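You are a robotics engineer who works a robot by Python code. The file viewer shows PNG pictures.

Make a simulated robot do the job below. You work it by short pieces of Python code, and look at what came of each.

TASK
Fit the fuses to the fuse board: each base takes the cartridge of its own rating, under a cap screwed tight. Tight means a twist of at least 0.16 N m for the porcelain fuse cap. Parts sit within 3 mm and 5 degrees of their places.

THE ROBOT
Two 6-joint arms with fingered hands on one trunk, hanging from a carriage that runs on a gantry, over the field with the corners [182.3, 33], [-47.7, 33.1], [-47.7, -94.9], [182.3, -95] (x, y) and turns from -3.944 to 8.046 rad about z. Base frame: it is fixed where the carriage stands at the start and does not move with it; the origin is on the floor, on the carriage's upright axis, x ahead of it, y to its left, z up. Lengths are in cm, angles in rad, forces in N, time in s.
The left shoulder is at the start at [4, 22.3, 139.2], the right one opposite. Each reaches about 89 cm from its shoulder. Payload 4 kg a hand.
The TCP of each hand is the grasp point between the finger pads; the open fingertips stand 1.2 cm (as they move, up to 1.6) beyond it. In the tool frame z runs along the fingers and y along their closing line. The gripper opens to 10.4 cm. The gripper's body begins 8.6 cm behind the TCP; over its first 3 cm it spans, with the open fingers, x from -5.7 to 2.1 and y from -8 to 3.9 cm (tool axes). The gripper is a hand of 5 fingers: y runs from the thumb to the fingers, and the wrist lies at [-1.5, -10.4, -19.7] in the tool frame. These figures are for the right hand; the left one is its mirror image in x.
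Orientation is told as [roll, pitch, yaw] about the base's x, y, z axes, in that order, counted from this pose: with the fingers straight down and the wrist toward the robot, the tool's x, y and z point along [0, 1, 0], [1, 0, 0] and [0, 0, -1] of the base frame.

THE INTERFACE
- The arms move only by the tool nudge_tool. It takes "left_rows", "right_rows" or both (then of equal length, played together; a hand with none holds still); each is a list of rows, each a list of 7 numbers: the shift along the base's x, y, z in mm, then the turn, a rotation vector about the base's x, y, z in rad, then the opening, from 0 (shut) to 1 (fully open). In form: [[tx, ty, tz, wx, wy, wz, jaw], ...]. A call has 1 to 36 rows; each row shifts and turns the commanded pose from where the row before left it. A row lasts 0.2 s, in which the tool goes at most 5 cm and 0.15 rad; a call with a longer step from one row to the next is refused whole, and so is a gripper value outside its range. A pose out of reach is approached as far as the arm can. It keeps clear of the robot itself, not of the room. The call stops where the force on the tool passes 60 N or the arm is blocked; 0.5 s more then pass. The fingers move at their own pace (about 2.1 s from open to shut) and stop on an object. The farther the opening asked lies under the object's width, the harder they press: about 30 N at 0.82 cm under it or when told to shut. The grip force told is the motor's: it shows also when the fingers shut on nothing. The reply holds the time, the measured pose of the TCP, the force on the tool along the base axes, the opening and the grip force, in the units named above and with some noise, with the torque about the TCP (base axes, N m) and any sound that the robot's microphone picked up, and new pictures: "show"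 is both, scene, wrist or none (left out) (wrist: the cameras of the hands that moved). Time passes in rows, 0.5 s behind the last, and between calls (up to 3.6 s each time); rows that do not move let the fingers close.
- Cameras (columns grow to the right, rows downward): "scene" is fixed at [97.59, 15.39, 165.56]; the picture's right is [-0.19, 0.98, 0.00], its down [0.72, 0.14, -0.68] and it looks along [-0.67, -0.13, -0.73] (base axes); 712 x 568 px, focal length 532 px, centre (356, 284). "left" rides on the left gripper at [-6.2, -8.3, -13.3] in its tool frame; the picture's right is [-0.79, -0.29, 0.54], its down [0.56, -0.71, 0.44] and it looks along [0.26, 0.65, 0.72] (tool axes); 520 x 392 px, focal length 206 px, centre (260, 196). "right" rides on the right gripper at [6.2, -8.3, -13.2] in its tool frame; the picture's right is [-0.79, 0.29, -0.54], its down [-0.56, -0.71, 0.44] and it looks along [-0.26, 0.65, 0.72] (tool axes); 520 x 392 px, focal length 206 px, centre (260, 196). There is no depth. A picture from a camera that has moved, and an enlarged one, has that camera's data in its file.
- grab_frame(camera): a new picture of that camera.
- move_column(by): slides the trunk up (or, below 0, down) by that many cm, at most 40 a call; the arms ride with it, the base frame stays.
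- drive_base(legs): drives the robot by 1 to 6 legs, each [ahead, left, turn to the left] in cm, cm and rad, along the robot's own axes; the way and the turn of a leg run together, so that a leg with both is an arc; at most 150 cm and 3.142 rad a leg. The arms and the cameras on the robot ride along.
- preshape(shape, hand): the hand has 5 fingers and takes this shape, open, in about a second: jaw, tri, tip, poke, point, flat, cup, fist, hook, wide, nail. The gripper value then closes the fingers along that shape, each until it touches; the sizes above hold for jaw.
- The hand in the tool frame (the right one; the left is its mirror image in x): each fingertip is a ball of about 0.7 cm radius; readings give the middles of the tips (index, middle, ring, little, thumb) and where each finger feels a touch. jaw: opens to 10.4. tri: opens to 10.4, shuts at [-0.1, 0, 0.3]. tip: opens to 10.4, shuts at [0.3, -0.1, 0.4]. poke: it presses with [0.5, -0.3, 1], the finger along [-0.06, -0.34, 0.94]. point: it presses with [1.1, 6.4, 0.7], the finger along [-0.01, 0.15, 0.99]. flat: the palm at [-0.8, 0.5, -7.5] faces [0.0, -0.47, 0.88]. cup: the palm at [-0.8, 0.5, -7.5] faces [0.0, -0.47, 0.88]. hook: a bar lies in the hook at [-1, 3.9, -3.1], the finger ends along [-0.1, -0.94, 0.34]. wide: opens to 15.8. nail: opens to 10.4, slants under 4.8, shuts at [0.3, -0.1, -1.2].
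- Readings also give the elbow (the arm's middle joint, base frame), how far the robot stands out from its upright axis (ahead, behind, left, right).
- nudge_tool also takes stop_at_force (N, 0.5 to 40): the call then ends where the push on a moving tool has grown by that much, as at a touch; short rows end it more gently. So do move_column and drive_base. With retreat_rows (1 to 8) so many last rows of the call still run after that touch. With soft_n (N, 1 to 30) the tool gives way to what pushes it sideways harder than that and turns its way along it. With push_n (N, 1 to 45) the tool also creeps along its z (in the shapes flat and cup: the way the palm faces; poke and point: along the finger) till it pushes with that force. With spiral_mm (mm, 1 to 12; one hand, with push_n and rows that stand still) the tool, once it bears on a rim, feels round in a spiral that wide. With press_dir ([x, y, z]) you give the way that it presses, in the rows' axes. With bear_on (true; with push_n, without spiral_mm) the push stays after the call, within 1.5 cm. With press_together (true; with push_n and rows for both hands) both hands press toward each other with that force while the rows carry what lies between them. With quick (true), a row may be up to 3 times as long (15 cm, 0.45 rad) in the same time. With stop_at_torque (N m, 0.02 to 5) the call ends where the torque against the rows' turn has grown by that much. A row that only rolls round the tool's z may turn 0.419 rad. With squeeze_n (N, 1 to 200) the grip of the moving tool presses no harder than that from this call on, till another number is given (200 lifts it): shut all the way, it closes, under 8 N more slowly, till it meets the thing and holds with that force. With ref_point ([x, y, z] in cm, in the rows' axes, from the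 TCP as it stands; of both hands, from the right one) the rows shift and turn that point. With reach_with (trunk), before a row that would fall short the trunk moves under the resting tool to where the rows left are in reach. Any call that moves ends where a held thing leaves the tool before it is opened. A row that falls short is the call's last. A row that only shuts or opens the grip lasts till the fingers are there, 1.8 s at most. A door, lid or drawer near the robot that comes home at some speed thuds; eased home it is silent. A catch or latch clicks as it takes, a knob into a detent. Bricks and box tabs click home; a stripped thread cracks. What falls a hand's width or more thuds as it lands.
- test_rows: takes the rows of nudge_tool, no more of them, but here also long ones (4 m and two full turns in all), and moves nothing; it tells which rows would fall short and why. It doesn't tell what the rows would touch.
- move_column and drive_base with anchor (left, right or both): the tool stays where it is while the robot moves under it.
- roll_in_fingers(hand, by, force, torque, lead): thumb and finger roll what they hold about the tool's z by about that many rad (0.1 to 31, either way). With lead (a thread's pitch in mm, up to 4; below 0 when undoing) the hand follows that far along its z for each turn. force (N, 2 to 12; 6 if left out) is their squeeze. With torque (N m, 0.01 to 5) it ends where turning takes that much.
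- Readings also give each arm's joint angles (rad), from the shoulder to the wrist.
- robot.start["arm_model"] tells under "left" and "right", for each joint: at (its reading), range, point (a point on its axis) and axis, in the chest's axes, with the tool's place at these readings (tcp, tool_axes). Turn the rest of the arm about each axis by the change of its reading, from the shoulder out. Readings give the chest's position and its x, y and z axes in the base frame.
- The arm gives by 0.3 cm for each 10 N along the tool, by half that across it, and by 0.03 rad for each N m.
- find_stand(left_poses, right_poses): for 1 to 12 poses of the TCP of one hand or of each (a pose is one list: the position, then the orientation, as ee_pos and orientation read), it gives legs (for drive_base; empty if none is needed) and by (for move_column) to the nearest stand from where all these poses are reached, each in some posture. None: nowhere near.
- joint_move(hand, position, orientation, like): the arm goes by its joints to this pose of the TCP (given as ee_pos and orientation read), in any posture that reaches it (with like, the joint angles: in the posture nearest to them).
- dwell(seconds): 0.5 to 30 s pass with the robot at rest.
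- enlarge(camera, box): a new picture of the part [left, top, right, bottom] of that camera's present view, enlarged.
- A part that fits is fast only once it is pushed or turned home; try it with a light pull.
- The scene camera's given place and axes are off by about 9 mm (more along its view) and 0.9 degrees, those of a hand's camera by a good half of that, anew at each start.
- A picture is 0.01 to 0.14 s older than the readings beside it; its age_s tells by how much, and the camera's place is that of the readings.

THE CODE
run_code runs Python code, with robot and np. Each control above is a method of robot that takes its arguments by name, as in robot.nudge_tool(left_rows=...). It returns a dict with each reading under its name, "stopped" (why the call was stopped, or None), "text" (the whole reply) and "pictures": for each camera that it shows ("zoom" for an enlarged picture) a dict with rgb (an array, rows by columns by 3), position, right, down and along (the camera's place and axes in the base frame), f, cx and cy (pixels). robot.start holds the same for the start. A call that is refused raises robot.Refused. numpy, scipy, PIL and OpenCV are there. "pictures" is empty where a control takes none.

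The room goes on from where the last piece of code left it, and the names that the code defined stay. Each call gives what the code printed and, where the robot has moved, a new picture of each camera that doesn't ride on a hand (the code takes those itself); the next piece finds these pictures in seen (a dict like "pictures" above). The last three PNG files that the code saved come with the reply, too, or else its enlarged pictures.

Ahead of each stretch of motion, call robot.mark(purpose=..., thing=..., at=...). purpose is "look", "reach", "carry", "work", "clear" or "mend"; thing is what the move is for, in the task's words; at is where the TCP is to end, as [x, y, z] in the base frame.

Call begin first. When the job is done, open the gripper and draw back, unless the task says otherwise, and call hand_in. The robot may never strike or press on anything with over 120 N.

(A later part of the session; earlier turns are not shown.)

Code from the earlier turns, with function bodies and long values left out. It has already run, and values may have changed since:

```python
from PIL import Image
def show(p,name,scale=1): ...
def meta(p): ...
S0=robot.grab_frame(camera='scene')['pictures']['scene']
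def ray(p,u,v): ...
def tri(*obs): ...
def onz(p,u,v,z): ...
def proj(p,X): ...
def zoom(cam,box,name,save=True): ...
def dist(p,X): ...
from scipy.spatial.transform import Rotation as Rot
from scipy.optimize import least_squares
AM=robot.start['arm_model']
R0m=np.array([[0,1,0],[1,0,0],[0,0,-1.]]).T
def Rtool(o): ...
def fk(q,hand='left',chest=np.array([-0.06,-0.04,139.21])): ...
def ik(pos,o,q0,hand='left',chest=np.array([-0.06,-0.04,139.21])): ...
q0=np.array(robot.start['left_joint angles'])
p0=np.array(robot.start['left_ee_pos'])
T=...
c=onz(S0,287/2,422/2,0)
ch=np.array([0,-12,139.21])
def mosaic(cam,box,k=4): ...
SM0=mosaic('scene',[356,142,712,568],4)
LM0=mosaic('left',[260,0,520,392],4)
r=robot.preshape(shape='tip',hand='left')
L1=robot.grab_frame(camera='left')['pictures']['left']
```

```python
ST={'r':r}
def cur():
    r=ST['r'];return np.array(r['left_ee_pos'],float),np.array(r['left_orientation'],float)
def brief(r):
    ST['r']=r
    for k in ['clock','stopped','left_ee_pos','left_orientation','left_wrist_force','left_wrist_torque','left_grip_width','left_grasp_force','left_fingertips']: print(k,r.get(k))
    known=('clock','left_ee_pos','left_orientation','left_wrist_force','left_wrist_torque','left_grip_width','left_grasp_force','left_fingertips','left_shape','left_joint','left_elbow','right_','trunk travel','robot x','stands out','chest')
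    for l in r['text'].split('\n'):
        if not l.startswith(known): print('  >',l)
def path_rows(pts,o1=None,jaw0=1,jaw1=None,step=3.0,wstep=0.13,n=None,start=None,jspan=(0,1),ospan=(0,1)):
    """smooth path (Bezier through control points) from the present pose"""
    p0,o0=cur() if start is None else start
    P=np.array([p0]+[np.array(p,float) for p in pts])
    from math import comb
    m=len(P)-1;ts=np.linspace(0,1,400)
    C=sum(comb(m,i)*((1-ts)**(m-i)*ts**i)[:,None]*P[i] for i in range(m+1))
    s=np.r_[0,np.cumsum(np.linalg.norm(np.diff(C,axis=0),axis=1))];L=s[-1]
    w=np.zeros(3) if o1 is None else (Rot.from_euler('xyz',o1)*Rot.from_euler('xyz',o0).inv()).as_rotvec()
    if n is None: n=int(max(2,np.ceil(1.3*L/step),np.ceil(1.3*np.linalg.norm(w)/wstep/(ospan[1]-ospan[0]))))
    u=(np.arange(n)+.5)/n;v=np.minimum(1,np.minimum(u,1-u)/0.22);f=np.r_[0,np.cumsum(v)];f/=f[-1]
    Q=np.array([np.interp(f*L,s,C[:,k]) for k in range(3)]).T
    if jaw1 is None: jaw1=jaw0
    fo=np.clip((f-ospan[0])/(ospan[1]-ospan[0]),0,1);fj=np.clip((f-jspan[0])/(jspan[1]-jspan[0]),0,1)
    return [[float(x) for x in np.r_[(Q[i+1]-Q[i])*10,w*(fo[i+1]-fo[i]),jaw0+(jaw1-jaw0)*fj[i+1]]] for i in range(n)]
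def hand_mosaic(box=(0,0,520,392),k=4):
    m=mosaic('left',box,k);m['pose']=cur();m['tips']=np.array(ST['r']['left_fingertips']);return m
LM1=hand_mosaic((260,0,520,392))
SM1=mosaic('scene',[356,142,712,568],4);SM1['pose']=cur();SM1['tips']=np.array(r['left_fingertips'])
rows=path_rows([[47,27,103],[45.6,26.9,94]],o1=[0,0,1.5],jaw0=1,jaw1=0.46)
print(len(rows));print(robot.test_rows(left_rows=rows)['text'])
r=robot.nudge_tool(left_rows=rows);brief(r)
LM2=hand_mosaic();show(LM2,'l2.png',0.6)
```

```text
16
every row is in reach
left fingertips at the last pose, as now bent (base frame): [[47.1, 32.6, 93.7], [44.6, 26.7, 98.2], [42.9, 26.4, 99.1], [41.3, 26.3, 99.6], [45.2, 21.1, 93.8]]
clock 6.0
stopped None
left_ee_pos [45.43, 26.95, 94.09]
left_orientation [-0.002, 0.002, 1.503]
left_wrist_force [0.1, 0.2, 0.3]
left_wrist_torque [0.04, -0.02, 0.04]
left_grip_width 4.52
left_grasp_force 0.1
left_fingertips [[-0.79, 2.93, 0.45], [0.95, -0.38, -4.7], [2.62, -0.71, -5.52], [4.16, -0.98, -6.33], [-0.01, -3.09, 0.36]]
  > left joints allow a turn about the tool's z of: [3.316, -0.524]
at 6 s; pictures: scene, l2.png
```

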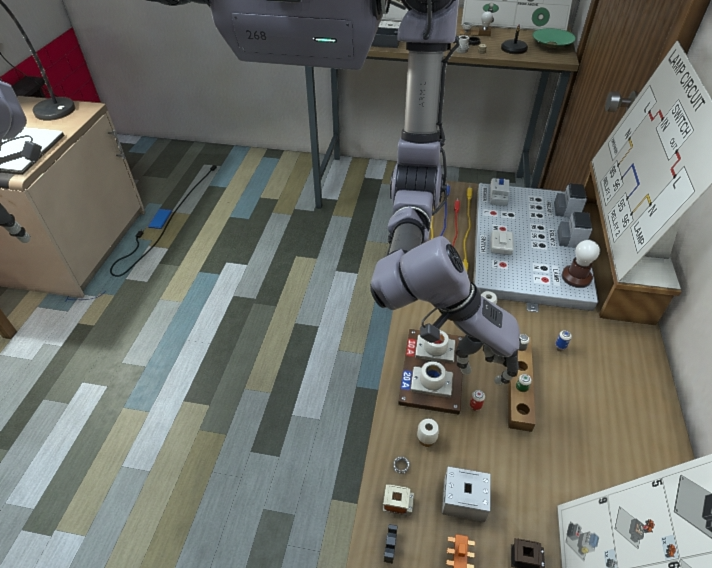

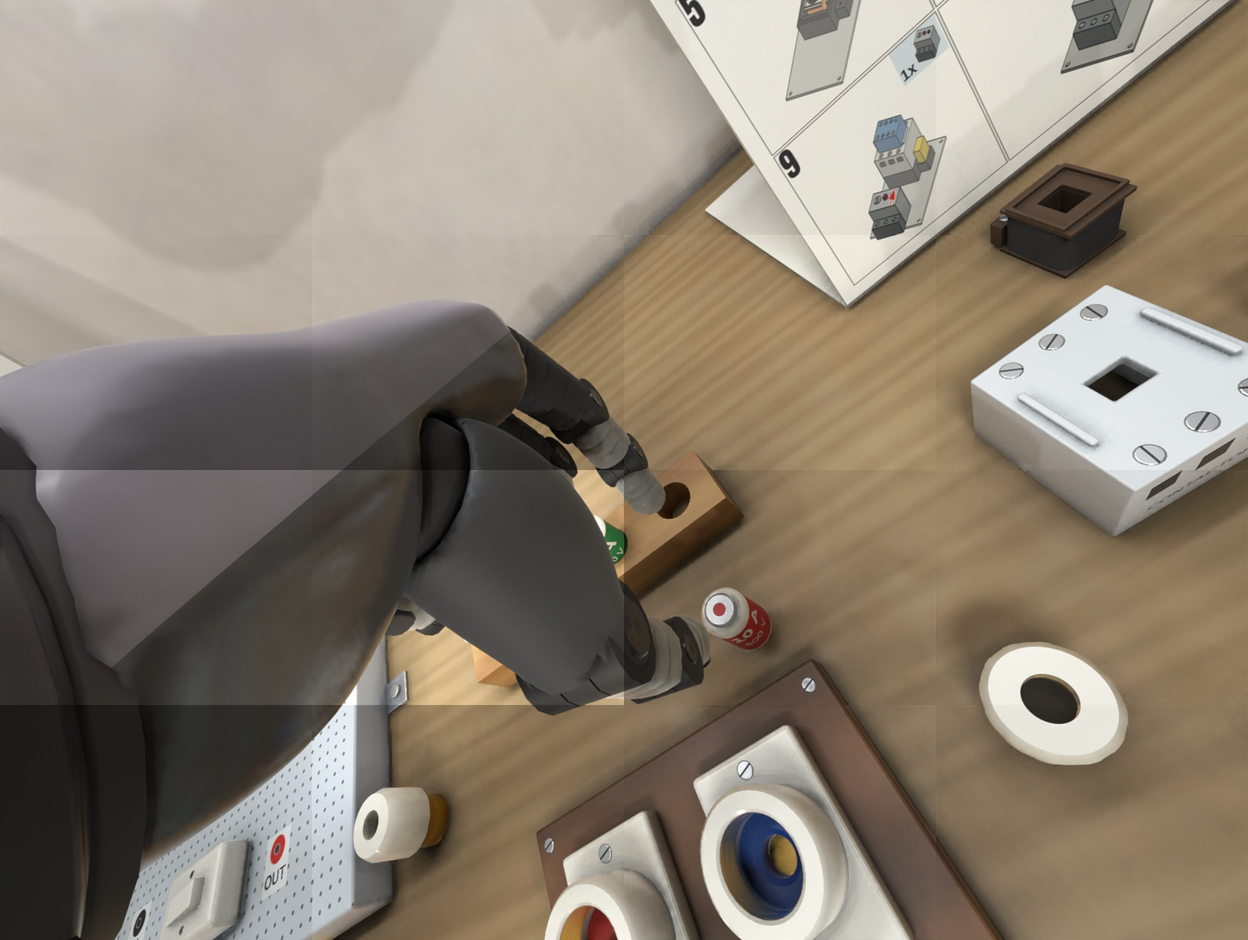

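```python
from PIL import ImageDraw
import cv2
def crop(p,box,scale,name,grid=50,marks=None,gamma=1.0):
    x0,y0,x1,y1=box
    a=p['rgb'][y0:y1,x0:x1]
    if gamma!=1: a=(255*(a/255.)**gamma).astype(np.uint8)
    im=Image.fromarray(a).resize((int(a.shape[1]*scale),int(a.shape[0]*scale)),Image.BICUBIC)
    d=ImageDraw.Draw(im)
    if grid:
        for x in range(-(-x0//grid)*grid,x1,grid):
            d.line([((x-x0)*scale,0),((x-x0)*scale,8)],fill=(255,255,0));d.text(((x-x0)*scale+2,8),str(x),fill=(255,255,0))
        for y in range(-(-y0//grid)*grid,y1,grid):
            d.line([(0,(y-y0)*scale),(8,(y-y0)*scale)],fill=(255,255,0));d.text((10,(y-y0)*scale-5),str(y),fill=(255,255,0))
    for m in (marks or []):
        m=np.atleast_2d(m)
        for u,v in m:
            x,y=(u-x0)*scale,(v-y0)*scale;rr=1 if len(m)>1 else 3
            d.ellipse([x-rr,y-rr,x+rr,y+rr],fill=(0,255,0) if len(m)>1 else (255,0,255))
    if name: im.save(name)
    return im
crop(SM0,(100,500,1100,1600),1,'a.png');crop(LM2,(1040,400,2080,1568),1,'b.png');crop(LM1,(0,600,1040,1568),1,'c.png')
```

```text
at 6 s; pictures: a.png, b.png, c.png
```

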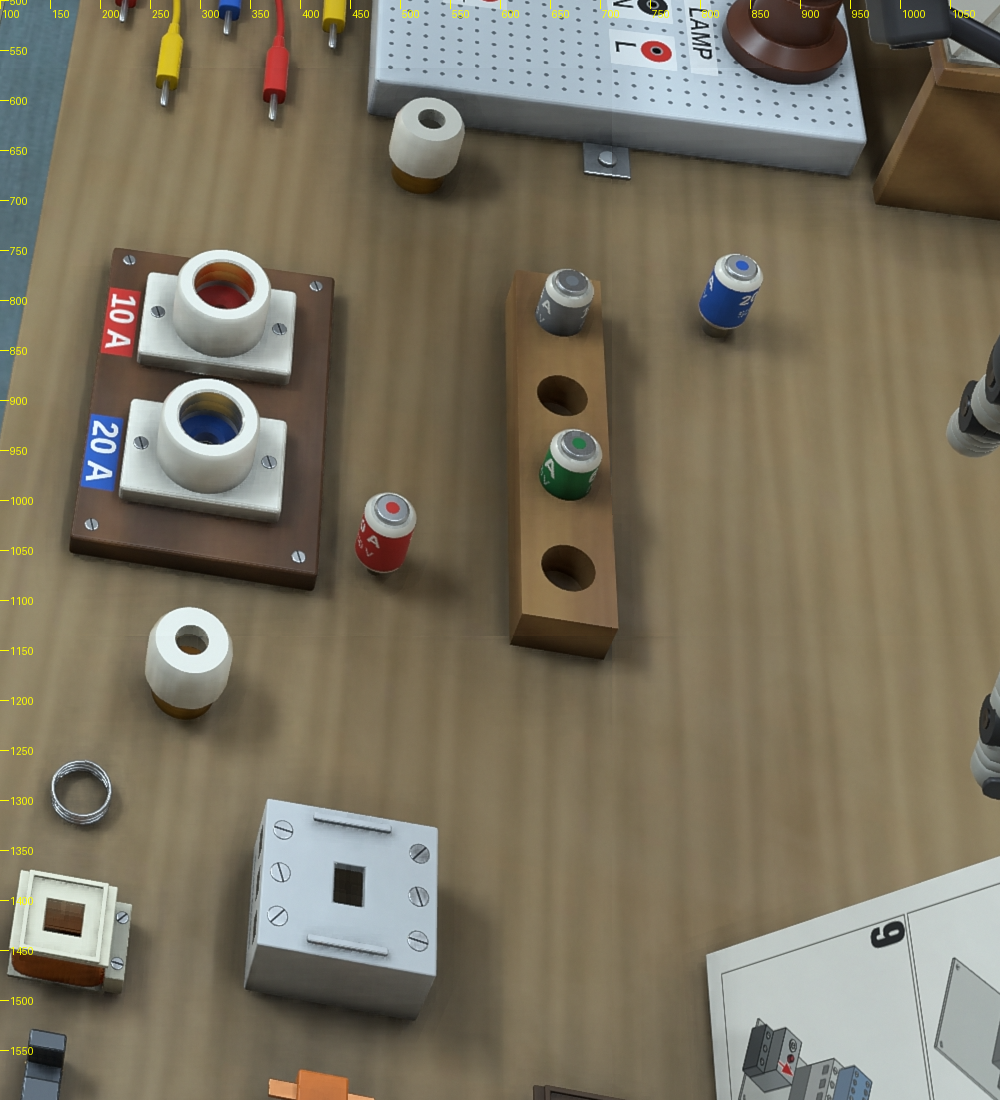

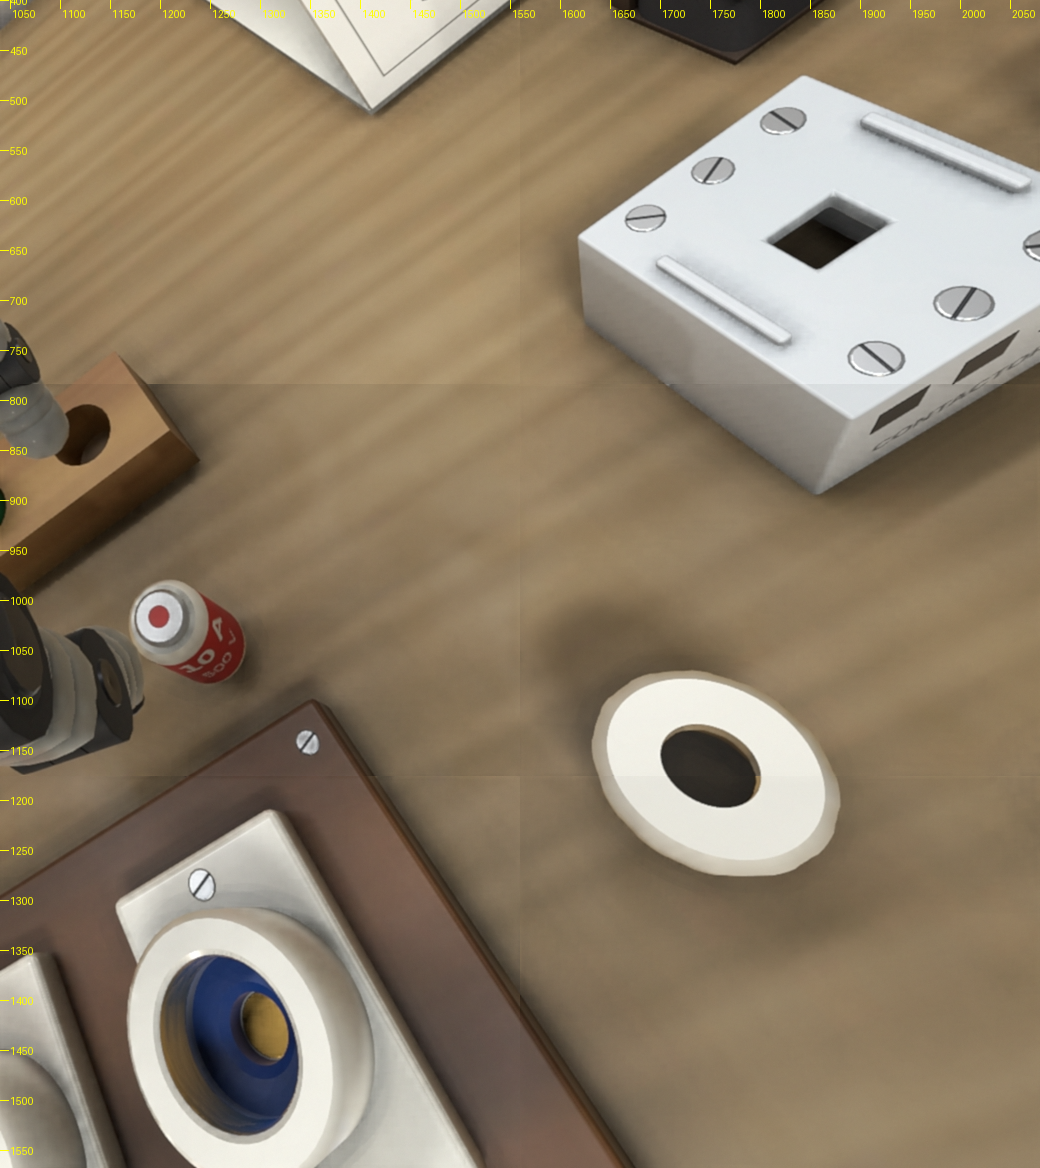

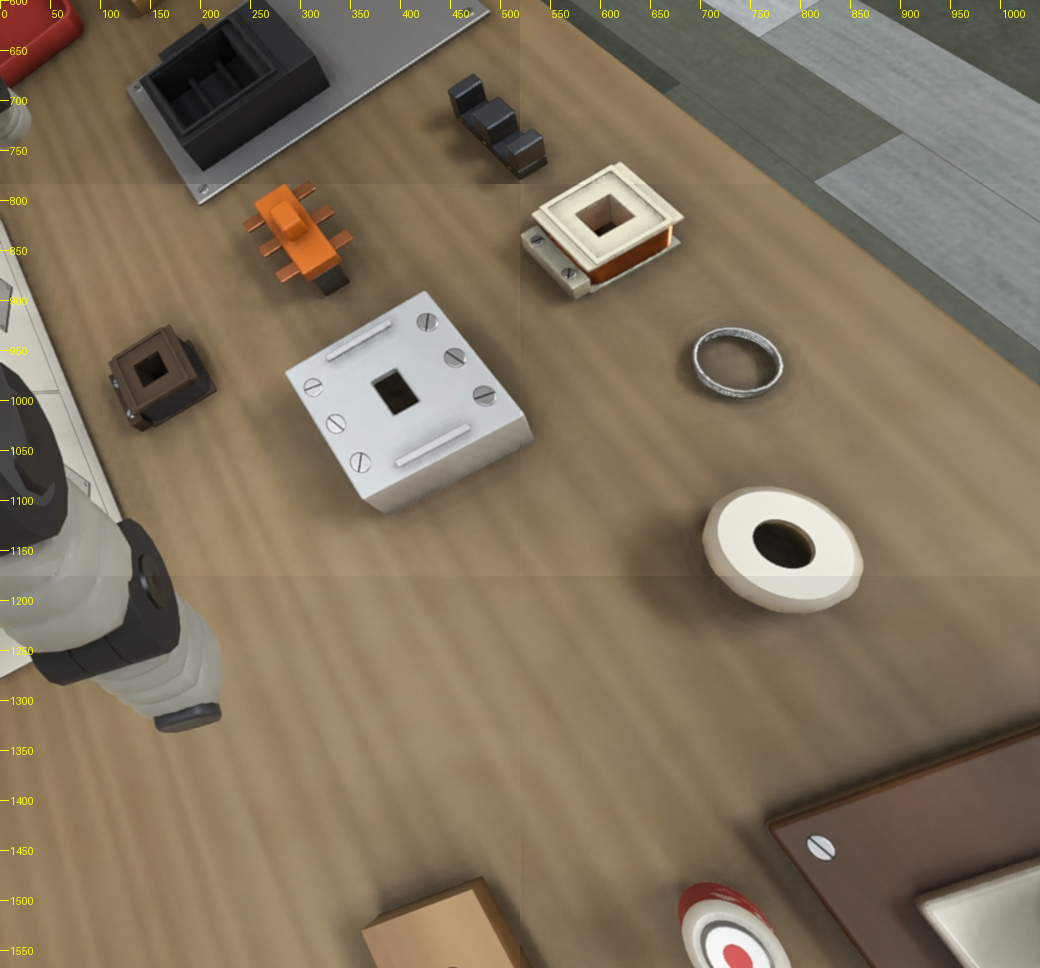

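```python
SM2=mosaic('scene',[356,142,712,568],4);SM2['pose']=cur();SM2['tips']=np.array(ST['r']['left_fingertips'])
crop(LM2,(200,900,1240,1568),1,'a.png');crop(LM0,(0,600,1040,1568),1,'b.png');crop(SM2,(100,200,1000,1200),1,'c.png')
```

```text
at 6 s; pictures: a.png, b.png, c.png
```

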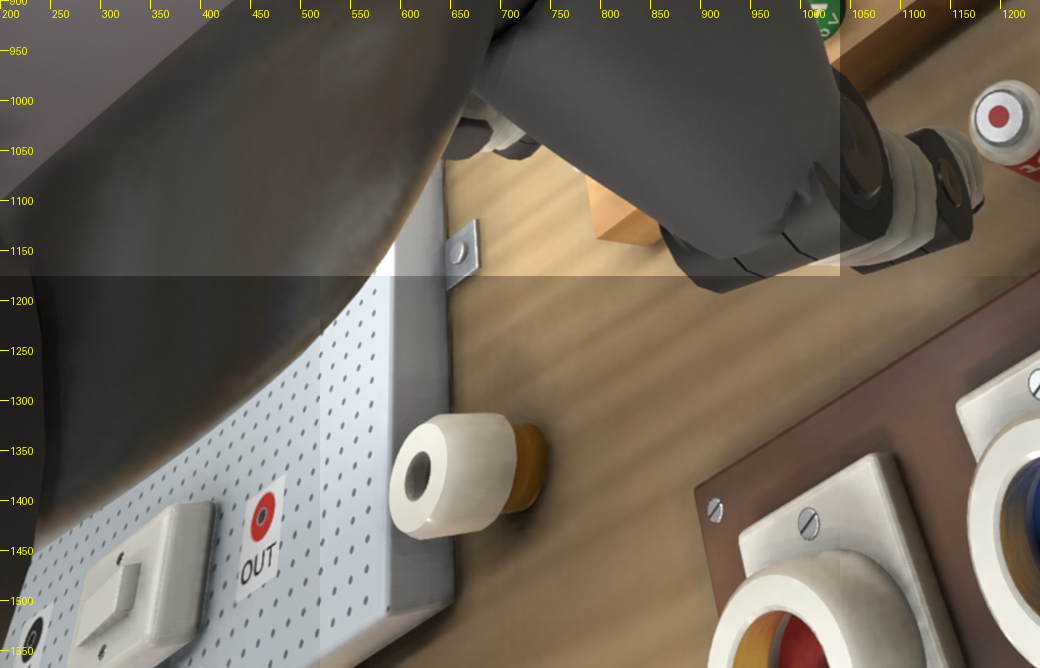

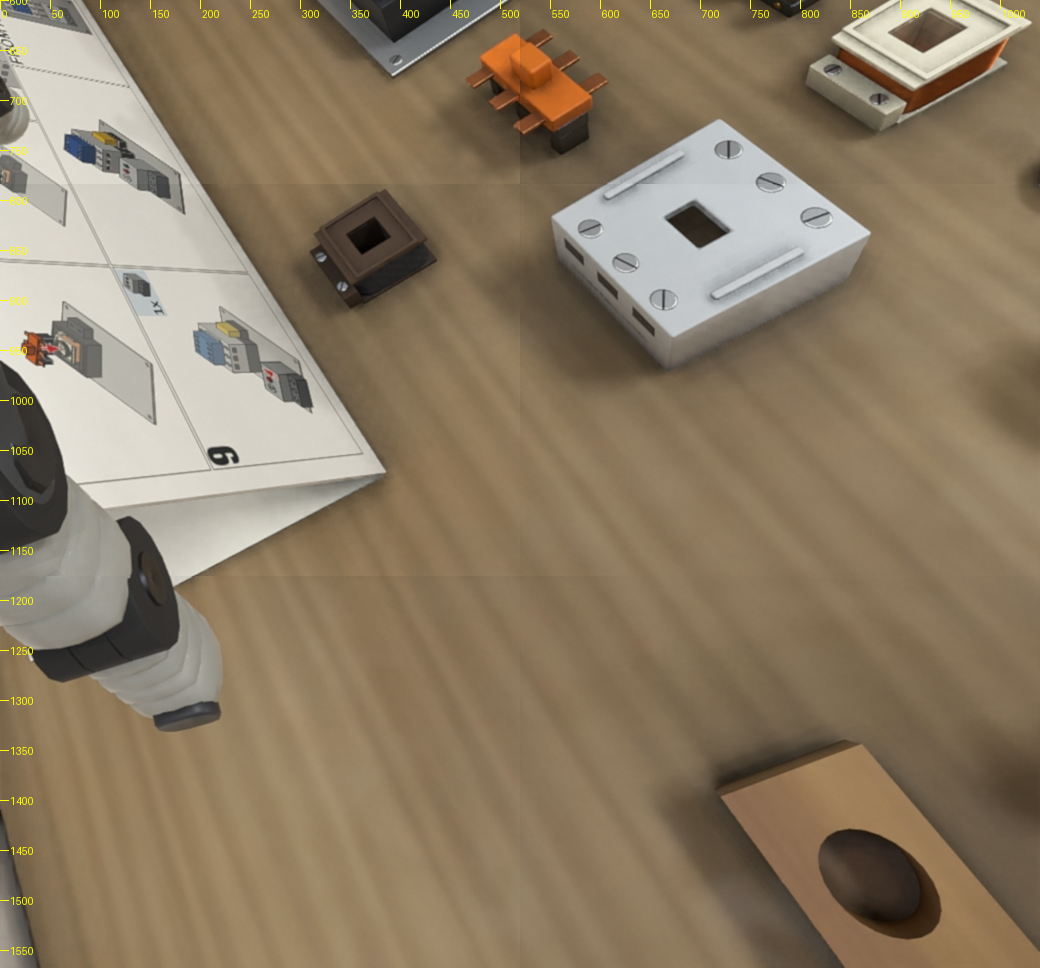

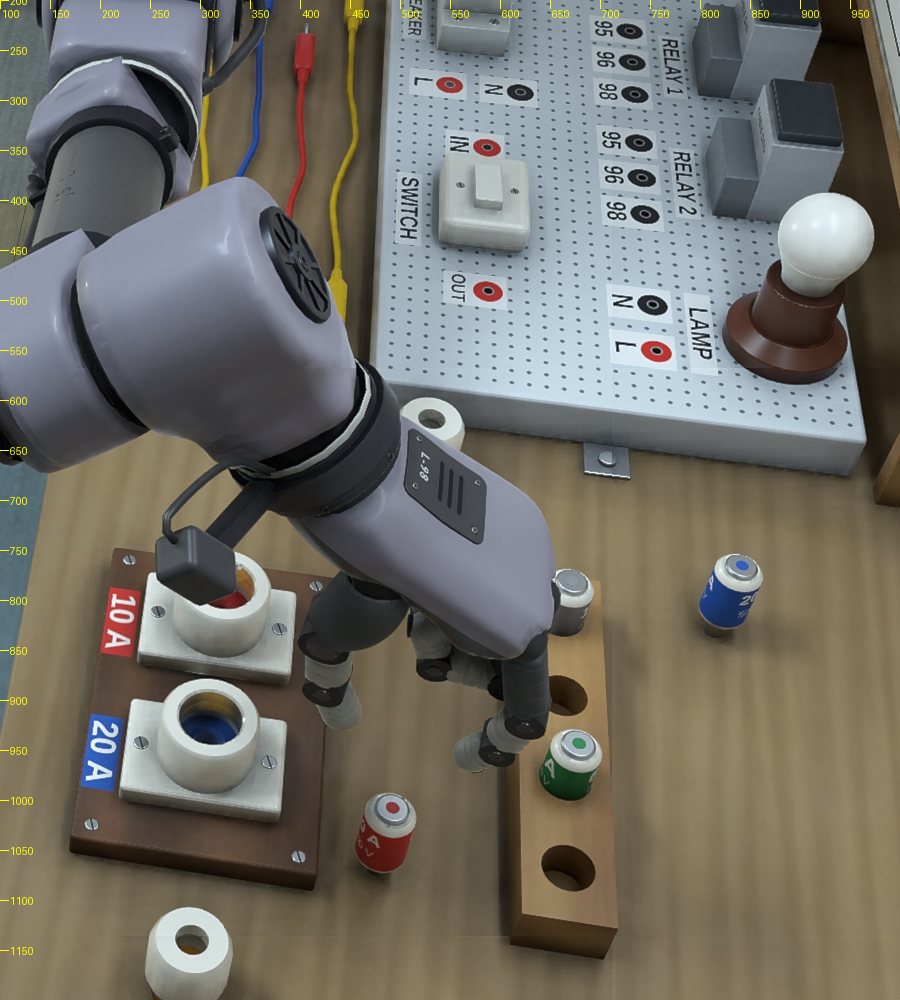

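```python
V={'S':SM0,'L0':LM0,'L1':LM1,'L2':LM2}
OBS={'S':dict(red=(492.5,1007.5),A=(398.5,1056.5),B=(416,786),s20=(369,962),s10=(379.5,828.5),cap1=(291.5,1139),cap2=(532,618.5),g1=(383,1330),g2=(380.5,1372),g3=(377.5,1416),g4=(519.5,1353.5),g5=(518.5,1396.5),g6=(517.5,1441),c1=(222.5,1417),c2=(217,1463),sign=(821.5,1473),rivet=(706.5,658),OUT=(588,491),rack=(668.5,1067.5)),
'L2':dict(red=(1198.5,1016),A=(1347.5,1142),s20=(1241.5,1284.5),cap1=(1750.5,1165.5),g1=(1916,758.5),g2=(2004,703.5),g4=(1685.5,617.5),g5=(1753,570),g6=(1823,520.5),sign=(1423.5,475.5),B=(915,1410.5),s10=(1009,1523.5),cap2=(617.5,1376),rivet=(658,1151.5),OUT=(462,1416)),
'L1':dict(g1=(484,995.5),g2=(455,957),g3=(427.5,922),g4=(360,1062),g5=(336,1023.5),g6=(313,987),c1=(569,873),c2=(537,840),cap1=(784,1143.5),A=(821,1447.5),red=(737.5,1557)),
'L0':dict(g1=(816,817),g2=(770.5,782),g3=(728.5,749),g4=(663.5,899.5),g5=(625.5,862.5),g6=(590,828),c1=(879,699),c2=(833,669.5),sign=(362,1053.5),rack=(880,1483))}
def camR(p):
    M=np.array([p['right'],p['down'],p['along']]).T;U,_,Vt=np.linalg.svd(M);return U@Vt
def adj(p,e,e2=None):
    R=camR(p);q=dict(p);pos=np.array(p['position'])+R@e[:3];R=R@Rot.from_rotvec(e[3:6]).as_matrix()
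    if e2 is not None: pos=pos+e2[:3];R=Rot.from_rotvec(e2[3:6]).as_matrix()@R
    q['position']=pos;q['right'],q['down'],q['along']=R.T
    if len(e)>6: q['f']=p['f']*(1+e[6])
    return q
EXTRA=[]  # (view, X, uv, sigma)
LEVEL=[['A','B'],['s20','s10'],['cap1','cap2'],['g1','g2','g3','g4','g5','g6'],['c1','c2']]
def bundle(verbose=True,fs=1e-4):
    global ES,EL,PT,VC
    names=sorted({n for o in OBS.values() for n in o if sum(n in oo for oo in OBS.values())>1})
    hv=[k for k in V if k!='S']
    X0=[tri(*[(V[k],*OBS[k][n]) for k in OBS if n in OBS[k]])[0] for n in names]
    x0=np.r_[np.zeros(14+6*len(hv)),np.ravel(X0)]
    def un(x):
        es,el=x[:7],x[7:14];ev=x[14:14+6*len(hv)].reshape(-1,6);P=dict(zip(names,x[14+6*len(hv):].reshape(-1,3)))
        C={'S':adj(V['S'],es)};C.update({k:adj(V[k],el,ev[i]) for i,k in enumerate(hv)});return es,el,ev,P,C
    def f(x):
        es,el,ev,P,C=un(x)
        res=[es/np.array([.5,.5,.9,.009,.009,.009,fs]),el/np.array([.3,.3,.5,.006,.006,.006,fs]),(ev/np.array([.04]*3+[.0012]*3)).ravel()]
        for k in OBS:
            for n,uv in OBS[k].items():
                if n in P: res.append((proj(C[k],P[n])-uv)/1.0)
        for k,X,uv,s in EXTRA: res.append((proj(C[k],X)-uv)/s)
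        for g in LEVEL:
            z=np.array([P[n][2] for n in g if n in P]);res.append((z-z.mean())/0.02)
        return np.concatenate(res)
    s=least_squares(f,x0);ES,EL,ev,PT,VC=un(s.x)
    cov=np.linalg.inv(s.jac.T@s.jac);sd=np.sqrt(np.diag(cov))
    if verbose:
        print('cost',2*s.cost,len(s.fun)-len(x0));print('ES',np.round(ES*[1,1,1,100,100,100,100],2),'EL',np.round(EL*[1,1,1,100,100,100,100],2),'sdEL',sd[7:14]*[1,1,1,100,100,100,100]);print(ev*[1,1,1,100,100,100])
        for i,n in enumerate(names): print(n,PT[n],sd[14+6*len(hv)+3*i:][:3],{k:np.round(proj(VC[k],PT[n])-OBS[k][n],1).tolist() for k in OBS if n in OBS[k]})
bundle()
```

```text
cost 1211.5267834738681 67
ES [ 1.57 -1.35 -1.53  0.24 -1.25  2.19 -0.  ] EL [-0.04  0.84  0.45  1.89 -1.27  0.8  -0.  ] sdEL [0.19 0.17 0.26 0.36 0.33 0.34 0.01]
[[-0.02 -0.    0.03 -0.04  0.03 -0.07]
 [ 0.03  0.01 -0.04  0.02 -0.06  0.08]
 [-0.   -0.02  0.01  0.05  0.05 -0.06]]
A [46.61 23.39 83.83] [0.08 0.08 0.38] {'S': [4.0, -1.7], 'L2': [0.5, 0.9], 'L1': [0.6, -1.4]}
B [31.69 23.41 83.84] [0.16 0.12 0.38] {'S': [5.0, 2.2], 'L2': [0.4, 2.6]}
OUT [11.59 31.23 85.64] [0.31 0.21 0.4 ] {'S': [3.2, 3.0], 'L2': [-0.9, 2.1]}
c1 [63.81 17.49 83.5 ] [0.08 0.07 0.37] {'S': [1.3, 0.9], 'L1': [0.6, 0.2], 'L0': [0.5, -0.6]}
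c2 [65.61 17.47 83.5 ] [0.08 0.08 0.37] {'S': [1.0, 0.7], 'L1': [1.0, 0.3], 'L0': [0.1, -0.6]}
cap1 [52.96 19.05 86.52] [0.07 0.07 0.36] {'S': [3.7, -0.5], 'L2': [0.4, 0.9], 'L1': [0.1, -0.9]}
cap2 [22.18 28.32 86.53] [0.2  0.16 0.36] {'S': [3.5, 2.3], 'L2': [-0.1, 2.2]}
g1 [60.46 23.19 86.4 ] [0.06 0.06 0.36] {'S': [0.6, -0.2], 'L2': [0.7, -0.7], 'L1': [0.2, 0.9], 'L0': [0.6, 0.6]}
g2 [62.14 23.18 86.4 ] [0.06 0.06 0.36] {'S': [-0.0, -0.2], 'L2': [0.7, -0.9], 'L1': [-0.1, 1.6], 'L0': [0.7, 0.8]}
g3 [63.87 23.16 86.41] [0.07 0.07 0.36] {'S': [-0.6, -0.0], 'L1': [-0.4, 0.2], 'L0': [-0.1, 0.3]}
g4 [60.5  28.36 86.41] [0.06 0.07 0.36] {'S': [-1.0, 0.3], 'L2': [-0.4, 0.7], 'L1': [-0.7, 0.2], 'L0': [-0.5, -0.6]}
g5 [62.19 28.36 86.41] [0.07 0.07 0.36] {'S': [-1.2, 0.1], 'L2': [-0.2, 0.3], 'L1': [-0.7, 0.2], 'L0': [-0.4, -0.0]}
g6 [63.89 28.36 86.41] [0.07 0.07 0.36] {'S': [-1.3, -0.1], 'L2': [0.1, -0.2], 'L1': [-0.4, 0.6], 'L0': [-0.4, 0.7]}
rack [45.73 34.74 84.57] [0.09 0.09 0.38] {'S': [0.6, 0.4], 'L0': [0.4, -0.1]}
red [45.64 26.84 87.14] [0.08 0.08 0.37] {'S': [0.6, 0.1], 'L2': [-0.9, 0.8], 'L1': [-0.2, -0.7]}
rivet [20.68 37.4  83.62] [0.26 0.19 0.41] {'S': [0.2, 0.6], 'L2': [-0.4, 0.3]}
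s10 [34.09 20.31 84.02] [0.2  0.12 0.42] {'S': [-25.6, -11.9], 'L2': [-1.1, -11.3]}
s20 [42.45 21.87 84.05] [0.13 0.09 0.42] {'S': [5.7, 5.2], 'L2': [-0.5, 3.6]}
sign [61.71 40.35 83.23] [0.09 0.1  0.38] {'S': [0.2, -1.1], 'L2': [0.8, 0.9], 'L0': [-1.4, -0.4]}
at 6 s; pictures: none, as the robot has not moved
```

```python
OBS['L2']['s10']=(1009,1423.5)
bundle()
p,o=SM2['pose'];tips=SM2['tips']
for i in [0,4]: X=p+Rtool(o)@tips[i];print(X,proj(VC['S'],X),proj(VC['L2'],X))
p1,o1=SM1['pose']
m=[proj(VC['S'],p+Rtool(o)@tips[i]) for i in range(5)]
crop(SM2,(380,800,680,1000),3,'a.png',marks=m)
crop(LM2,(900,680,1300,1200),2,'b.png',marks=[proj(VC['L2'],p+Rtool(o)@tips[i]) for i in [0,4]])
m=[proj(VC['S'],p1+Rtool(o1)@SM1['tips'][i]) for i in range(5)];print(m)
crop(SM1,(580,1050,880,1300),3,'c.png',marks=m)
```

```text
cost 25.204368247538117 67
ES [ 0.2  -0.08 -1.    1.34  0.25  0.77 -0.  ] EL [-0.51  0.58  0.48  0.39 -0.52  0.68 -0.  ] sdEL [0.19 0.17 0.26 0.36 0.33 0.34 0.01]
[[-0.03  0.   -0.01 -0.    0.07 -0.08]
 [ 0.03  0.   -0.01  0.03 -0.09  0.01]
 [-0.01 -0.01  0.01 -0.   -0.    0.06]]
A [46.26 23.53 83.37] [0.09 0.08 0.38] {'S': [0.3, -0.2], 'L2': [-0.1, 0.3], 'L1': [-0.2, -0.2]}
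B [30.89 23.49 83.37] [0.17 0.13 0.38] {'S': [0.2, -0.5], 'L2': [0.3, -0.0]}
OUT [ 9.96 31.5  84.97] [0.34 0.22 0.42] {'S': [-0.1, -0.0], 'L2': [0.0, -0.0]}
c1 [63.68 17.7  83.5 ] [0.08 0.07 0.37] {'S': [-0.2, 0.0], 'L1': [-0.2, 0.4], 'L0': [0.1, -0.2]}
c2 [65.48 17.7  83.5 ] [0.08 0.08 0.37] {'S': [-0.1, -0.0], 'L1': [0.2, 0.5], 'L0': [-0.2, -0.4]}
cap1 [52.82 19.13 86.29] [0.07 0.07 0.37] {'S': [0.2, 0.1], 'L2': [-0.4, 0.3], 'L1': [-0.1, -0.7]}
cap2 [21.38 28.42 86.29] [0.21 0.17 0.37] {'S': [-0.2, -0.0], 'L2': [-0.1, -0.1]}
g1 [60.36 23.37 86.39] [0.06 0.06 0.36] {'S': [0.2, -0.2], 'L2': [0.2, -0.6], 'L1': [0.4, -0.1], 'L0': [0.3, 0.4]}
g2 [62.06 23.36 86.39] [0.06 0.06 0.36] {'S': [-0.1, 0.1], 'L2': [0.0, -0.4], 'L1': [-0.0, 0.3], 'L0': [0.5, 0.0]}
g3 [63.76 23.37 86.39] [0.07 0.07 0.36] {'S': [-0.0, -0.1], 'L1': [-0.2, -0.2], 'L0': [0.1, 0.2]}
g4 [60.35 28.57 86.4 ] [0.06 0.07 0.36] {'S': [0.0, 0.2], 'L2': [-0.2, 0.3], 'L1': [0.1, -0.1], 'L0': [-0.2, -0.2]}
g5 [62.05 28.57 86.4 ] [0.07 0.07 0.36] {'S': [0.1, 0.3], 'L2': [-0.1, 0.3], 'L1': [-0.1, -0.2], 'L0': [0.0, 0.1]}
g6 [63.75 28.57 86.4 ] [0.07 0.07 0.36] {'S': [0.3, 0.3], 'L2': [0.2, 0.1], 'L1': [0.1, 0.0], 'L0': [0.1, 0.4]}
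rack [45.43 34.9  84.64] [0.1  0.09 0.39] {'S': [-0.8, -0.6], 'L0': [-0.5, 0.1]}
red [45.33 27.02 86.93] [0.08 0.08 0.37] {'S': [-0.1, -0.3], 'L2': [0.3, -0.0], 'L1': [-0.1, 0.2]}
rivet [19.01 38.04 82.56] [0.29 0.2  0.43] {'S': [0.1, 0.5], 'L2': [-0.3, 0.2]}
s10 [34.79 21.8  84.56] [0.19 0.12 0.42] {'S': [0.1, 0.2], 'L2': [-0.1, 0.1]}
s20 [42.37 21.83 84.56] [0.13 0.09 0.42] {'S': [0.3, -0.1], 'L2': [0.1, 0.1]}
sign [61.43 40.57 83.12] [0.09 0.1  0.38] {'S': [-0.3, 0.3], 'L2': [-0.3, -0.2], 'L0': [0.1, 0.1]}
[46.42 29.82 93.64] [589.08 950.96] [1054.34  810.49]
[45.23 23.87 93.74] [441.68 902.94] [1120.53 1081.66]
[array([ 673.  , 1188.92]), array([773.64, 946.41]), array([834.82, 924.66]), array([899.82, 917.89]), array([696.64, 875.37])]
at 6 s; pictures: a.png, b.png, c.png
```

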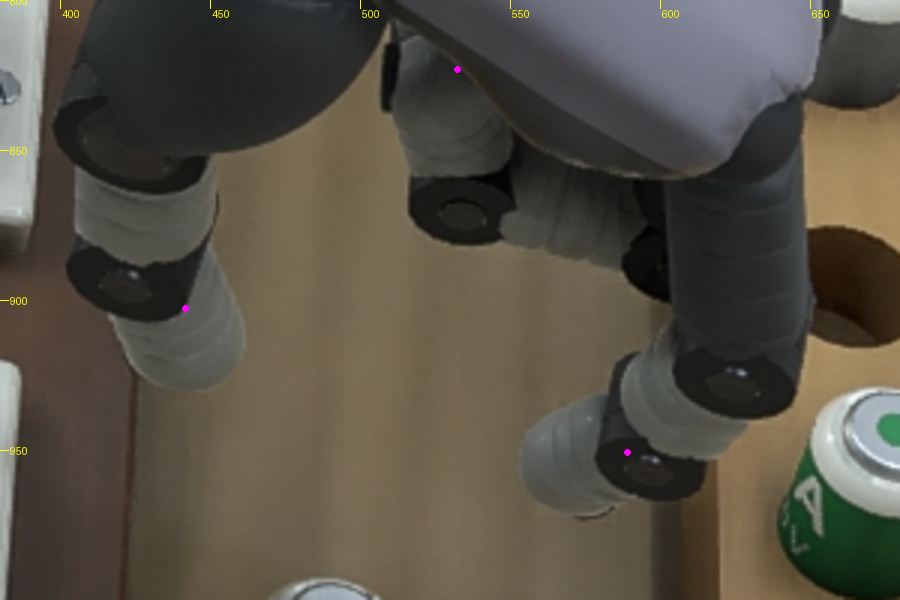

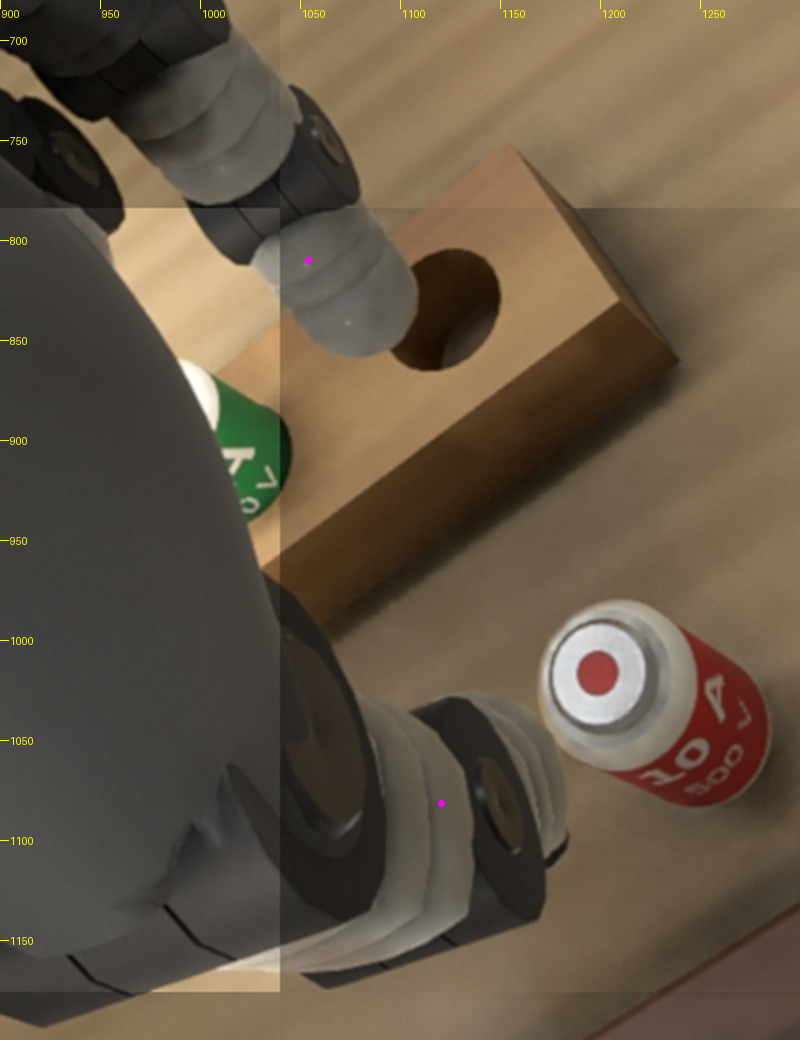

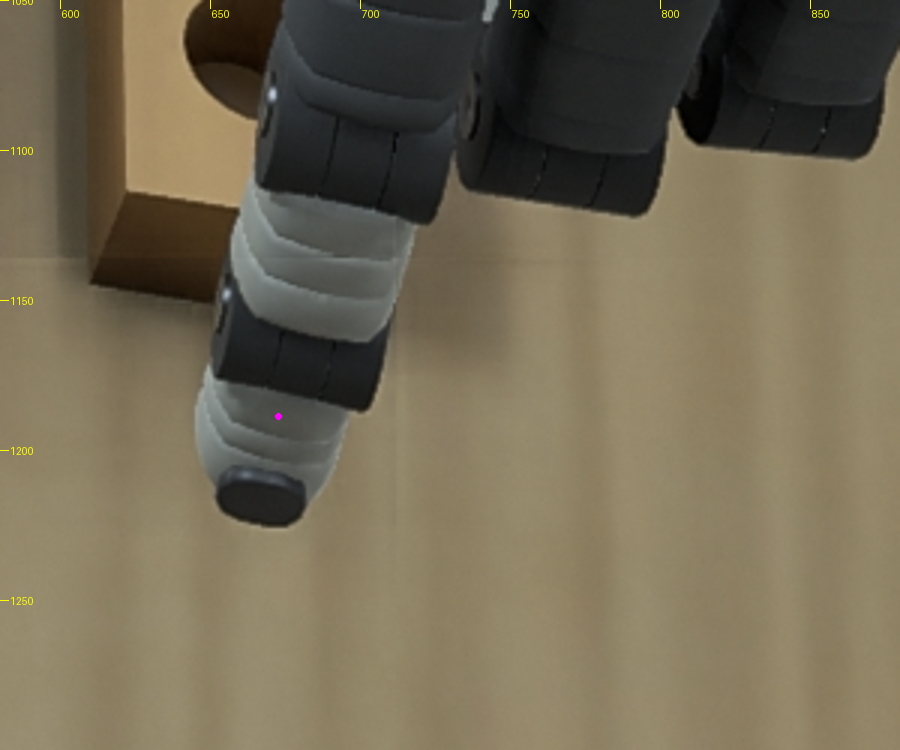

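```python
p,o=SM2['pose']
for n,a,b in [('index',(570,955),(1078,828)),('thumb',(444,913),(1148,1068)),('indexDIP',(596.5,954),(1062,752)),('thumbIP',(421.5,894),(1150,1083))]:
    X,e=tri((VC['S'],*a),(VC['L2'],*b));print(n,X,e,Rtool(o).T@(X-p))
g=robot.grab_frame(camera='left');print(g.keys(),g['text'])
def circ(c,r,n=48): 
    a=np.linspace(0,2*np.pi,n,endpoint=False);return np.array(c)+np.c_[r*np.cos(a),r*np.sin(a),0*a]
def pc(p,c,r,n=48): return np.array([proj(p,X) for X in circ(c,r,n)])
print('b20',tri((VC['S'],310.5,917),(VC['L2'],1270,1445)))
print('rackcorner bottom',tri((VC['S'],610,1143),(VC['L2'],1239,860)))
print('grey bottom',tri((VC['S'],345,1490),(VC['L1'],0,0))[1], tri((VC['S'],708,1459),(VC['L2'],1413,513)))
crop(SM0,(200,730,560,1240),2.5,'a.png',grid=20)
crop(LM2,(1130,1280,1440,1568),3,'b.png',grid=20)
```

```text
index [46.68 29.08 93.55] [0.01, 0.01] [-1.11  2.22  0.54]
thumb [45.68 23.93 93.58] [0.09, 0.09] [-0.46 -2.99  0.51]
indexDIP [47.51 29.82 94.97] [0.04, 0.04] [-1.88  3.01 -0.89]
thumbIP [46.36 22.82 95.64] [0.03, 0.03] [-1.21 -4.06 -1.54]
dict_keys(['stopped', 'text', 'taken', 'pictures']) taken
b20 (array([42.54, 18.86, 87.55]), [0.03, 0.03])
rackcorner bottom (array([48.01, 32.96, 81.97]), [0.0, 0.0])
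grey bottom [0.29, 0.29] (array([60.65, 37.55, 83.36]), [1.55, 1.55])
at 6 s; pictures: a.png, b.png
```

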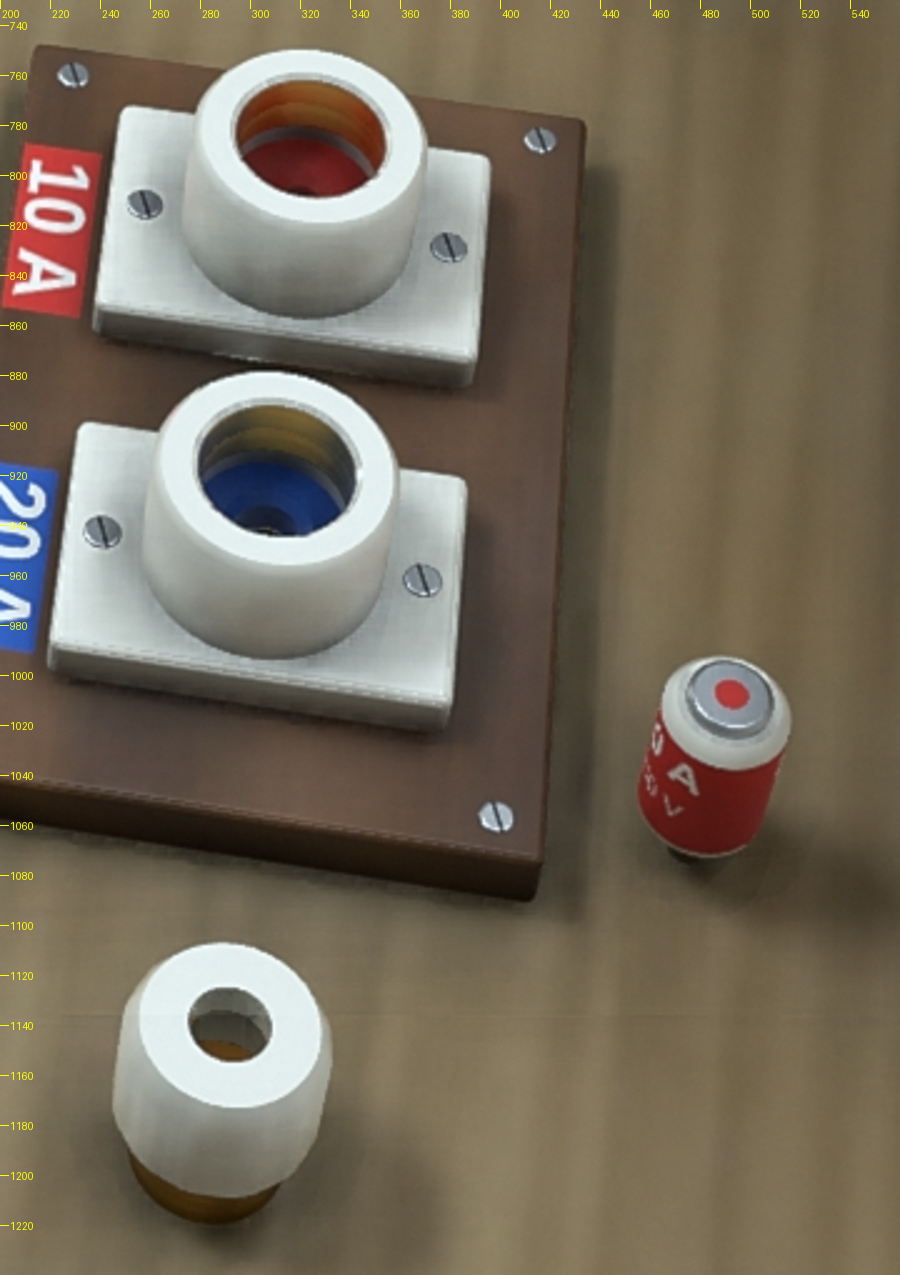

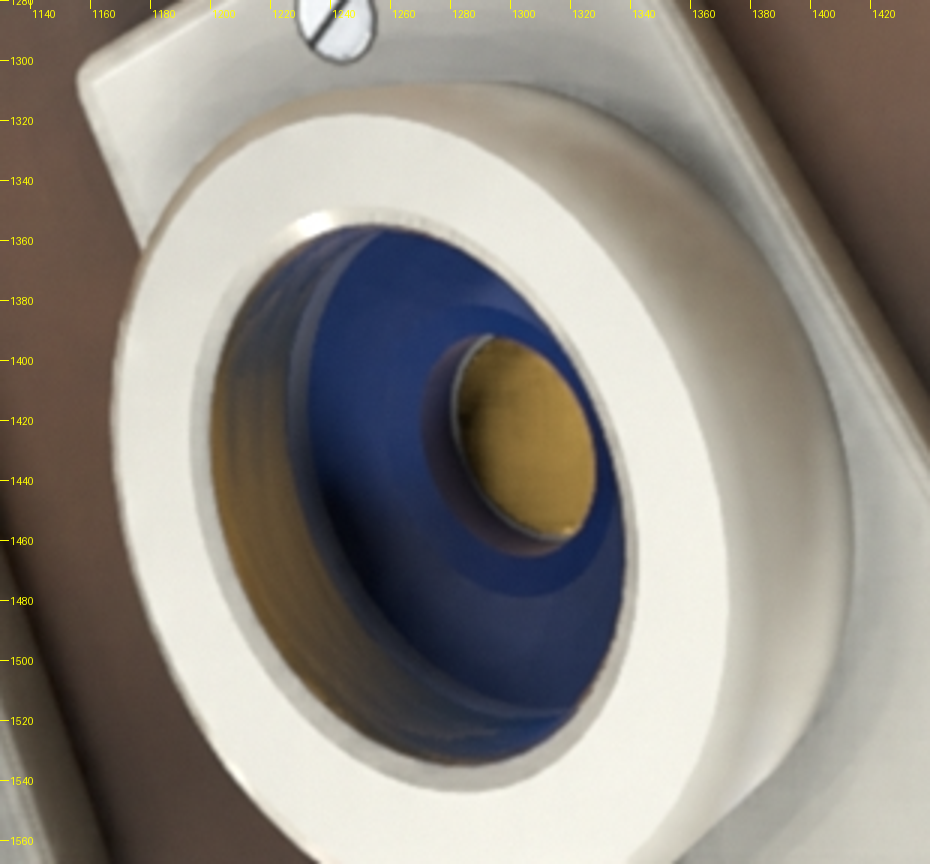

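```python
robot.mark(purpose='reach',thing='10 A cartridge',at=[44.8,27.25,86.3])
rows=path_rows([[44.8,27.25,91.5],[44.8,27.25,88.8]],jaw0=0.46,step=1.6)
r=robot.nudge_tool(left_rows=rows);brief(r)
def snap(cam,X,k=6,raw=False):
    """enlarged picture centred on the 3D point X, with corrected camera data"""
    W,H=(712,568) if cam=='scene' else (520,392)
    p=robot.grab_frame(camera=cam)['pictures'][cam];e=ES if cam=='scene' else EL
    u,v=proj(adj(p,e),X);w,h=W/k,H/k
    x0=float(np.clip(u-w/2,0,W-w));y0=float(np.clip(v-h/2,0,H-h))
    z=robot.enlarge(camera=cam,box=[x0,y0,x0+w,y0+h])['pictures']['zoom']
    q=adj(z,e);q['raw']=z;q['pose']=cur();q['tips']=np.array(ST['r']['left_fingertips']);return q
def tipsw():
    p,o=cur();t=np.array(ST['r']['left_fingertips']);return [p+Rtool(o)@t[i] for i in (0,4)]
def full(p,name,scale=1.5,marks=None,grid=50,gamma=1.0):
    h,w=p['rgb'].shape[:2];return crop(p,(0,0,w,h),scale,name,grid=grid,marks=marks,gamma=gamma)
a=snap('scene',[45.3,27,87]);b=snap('left',[45.3,27,87],4)
full(a,'a.png',marks=[proj(a,X) for X in tipsw()+[PT['red']]]);full(b,'b.png',2,marks=[proj(b,X) for X in tipsw()+[PT['red']]])
LM3=hand_mosaic()
```

```text
clock 7.5
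stopped None
left_ee_pos [44.93, 27.29, 88.63]
left_orientation [-0.001, 0.002, 1.501]
left_wrist_force [-0.4, 0.4, 0.2]
left_wrist_torque [0.03, 0.03, -0.02]
left_grip_width 4.84
left_grasp_force 0.1
left_fingertips [[-0.87, 3.02, 0.39], [0.95, -0.38, -4.7], [2.62, -0.71, -5.52], [4.14, -0.98, -6.19], [0.0, -3.18, 0.23]]
  > left joints allow a turn about the tool's z of: [3.491, -0.873]
at 7 s; pictures: scene, a.png, b.png
```

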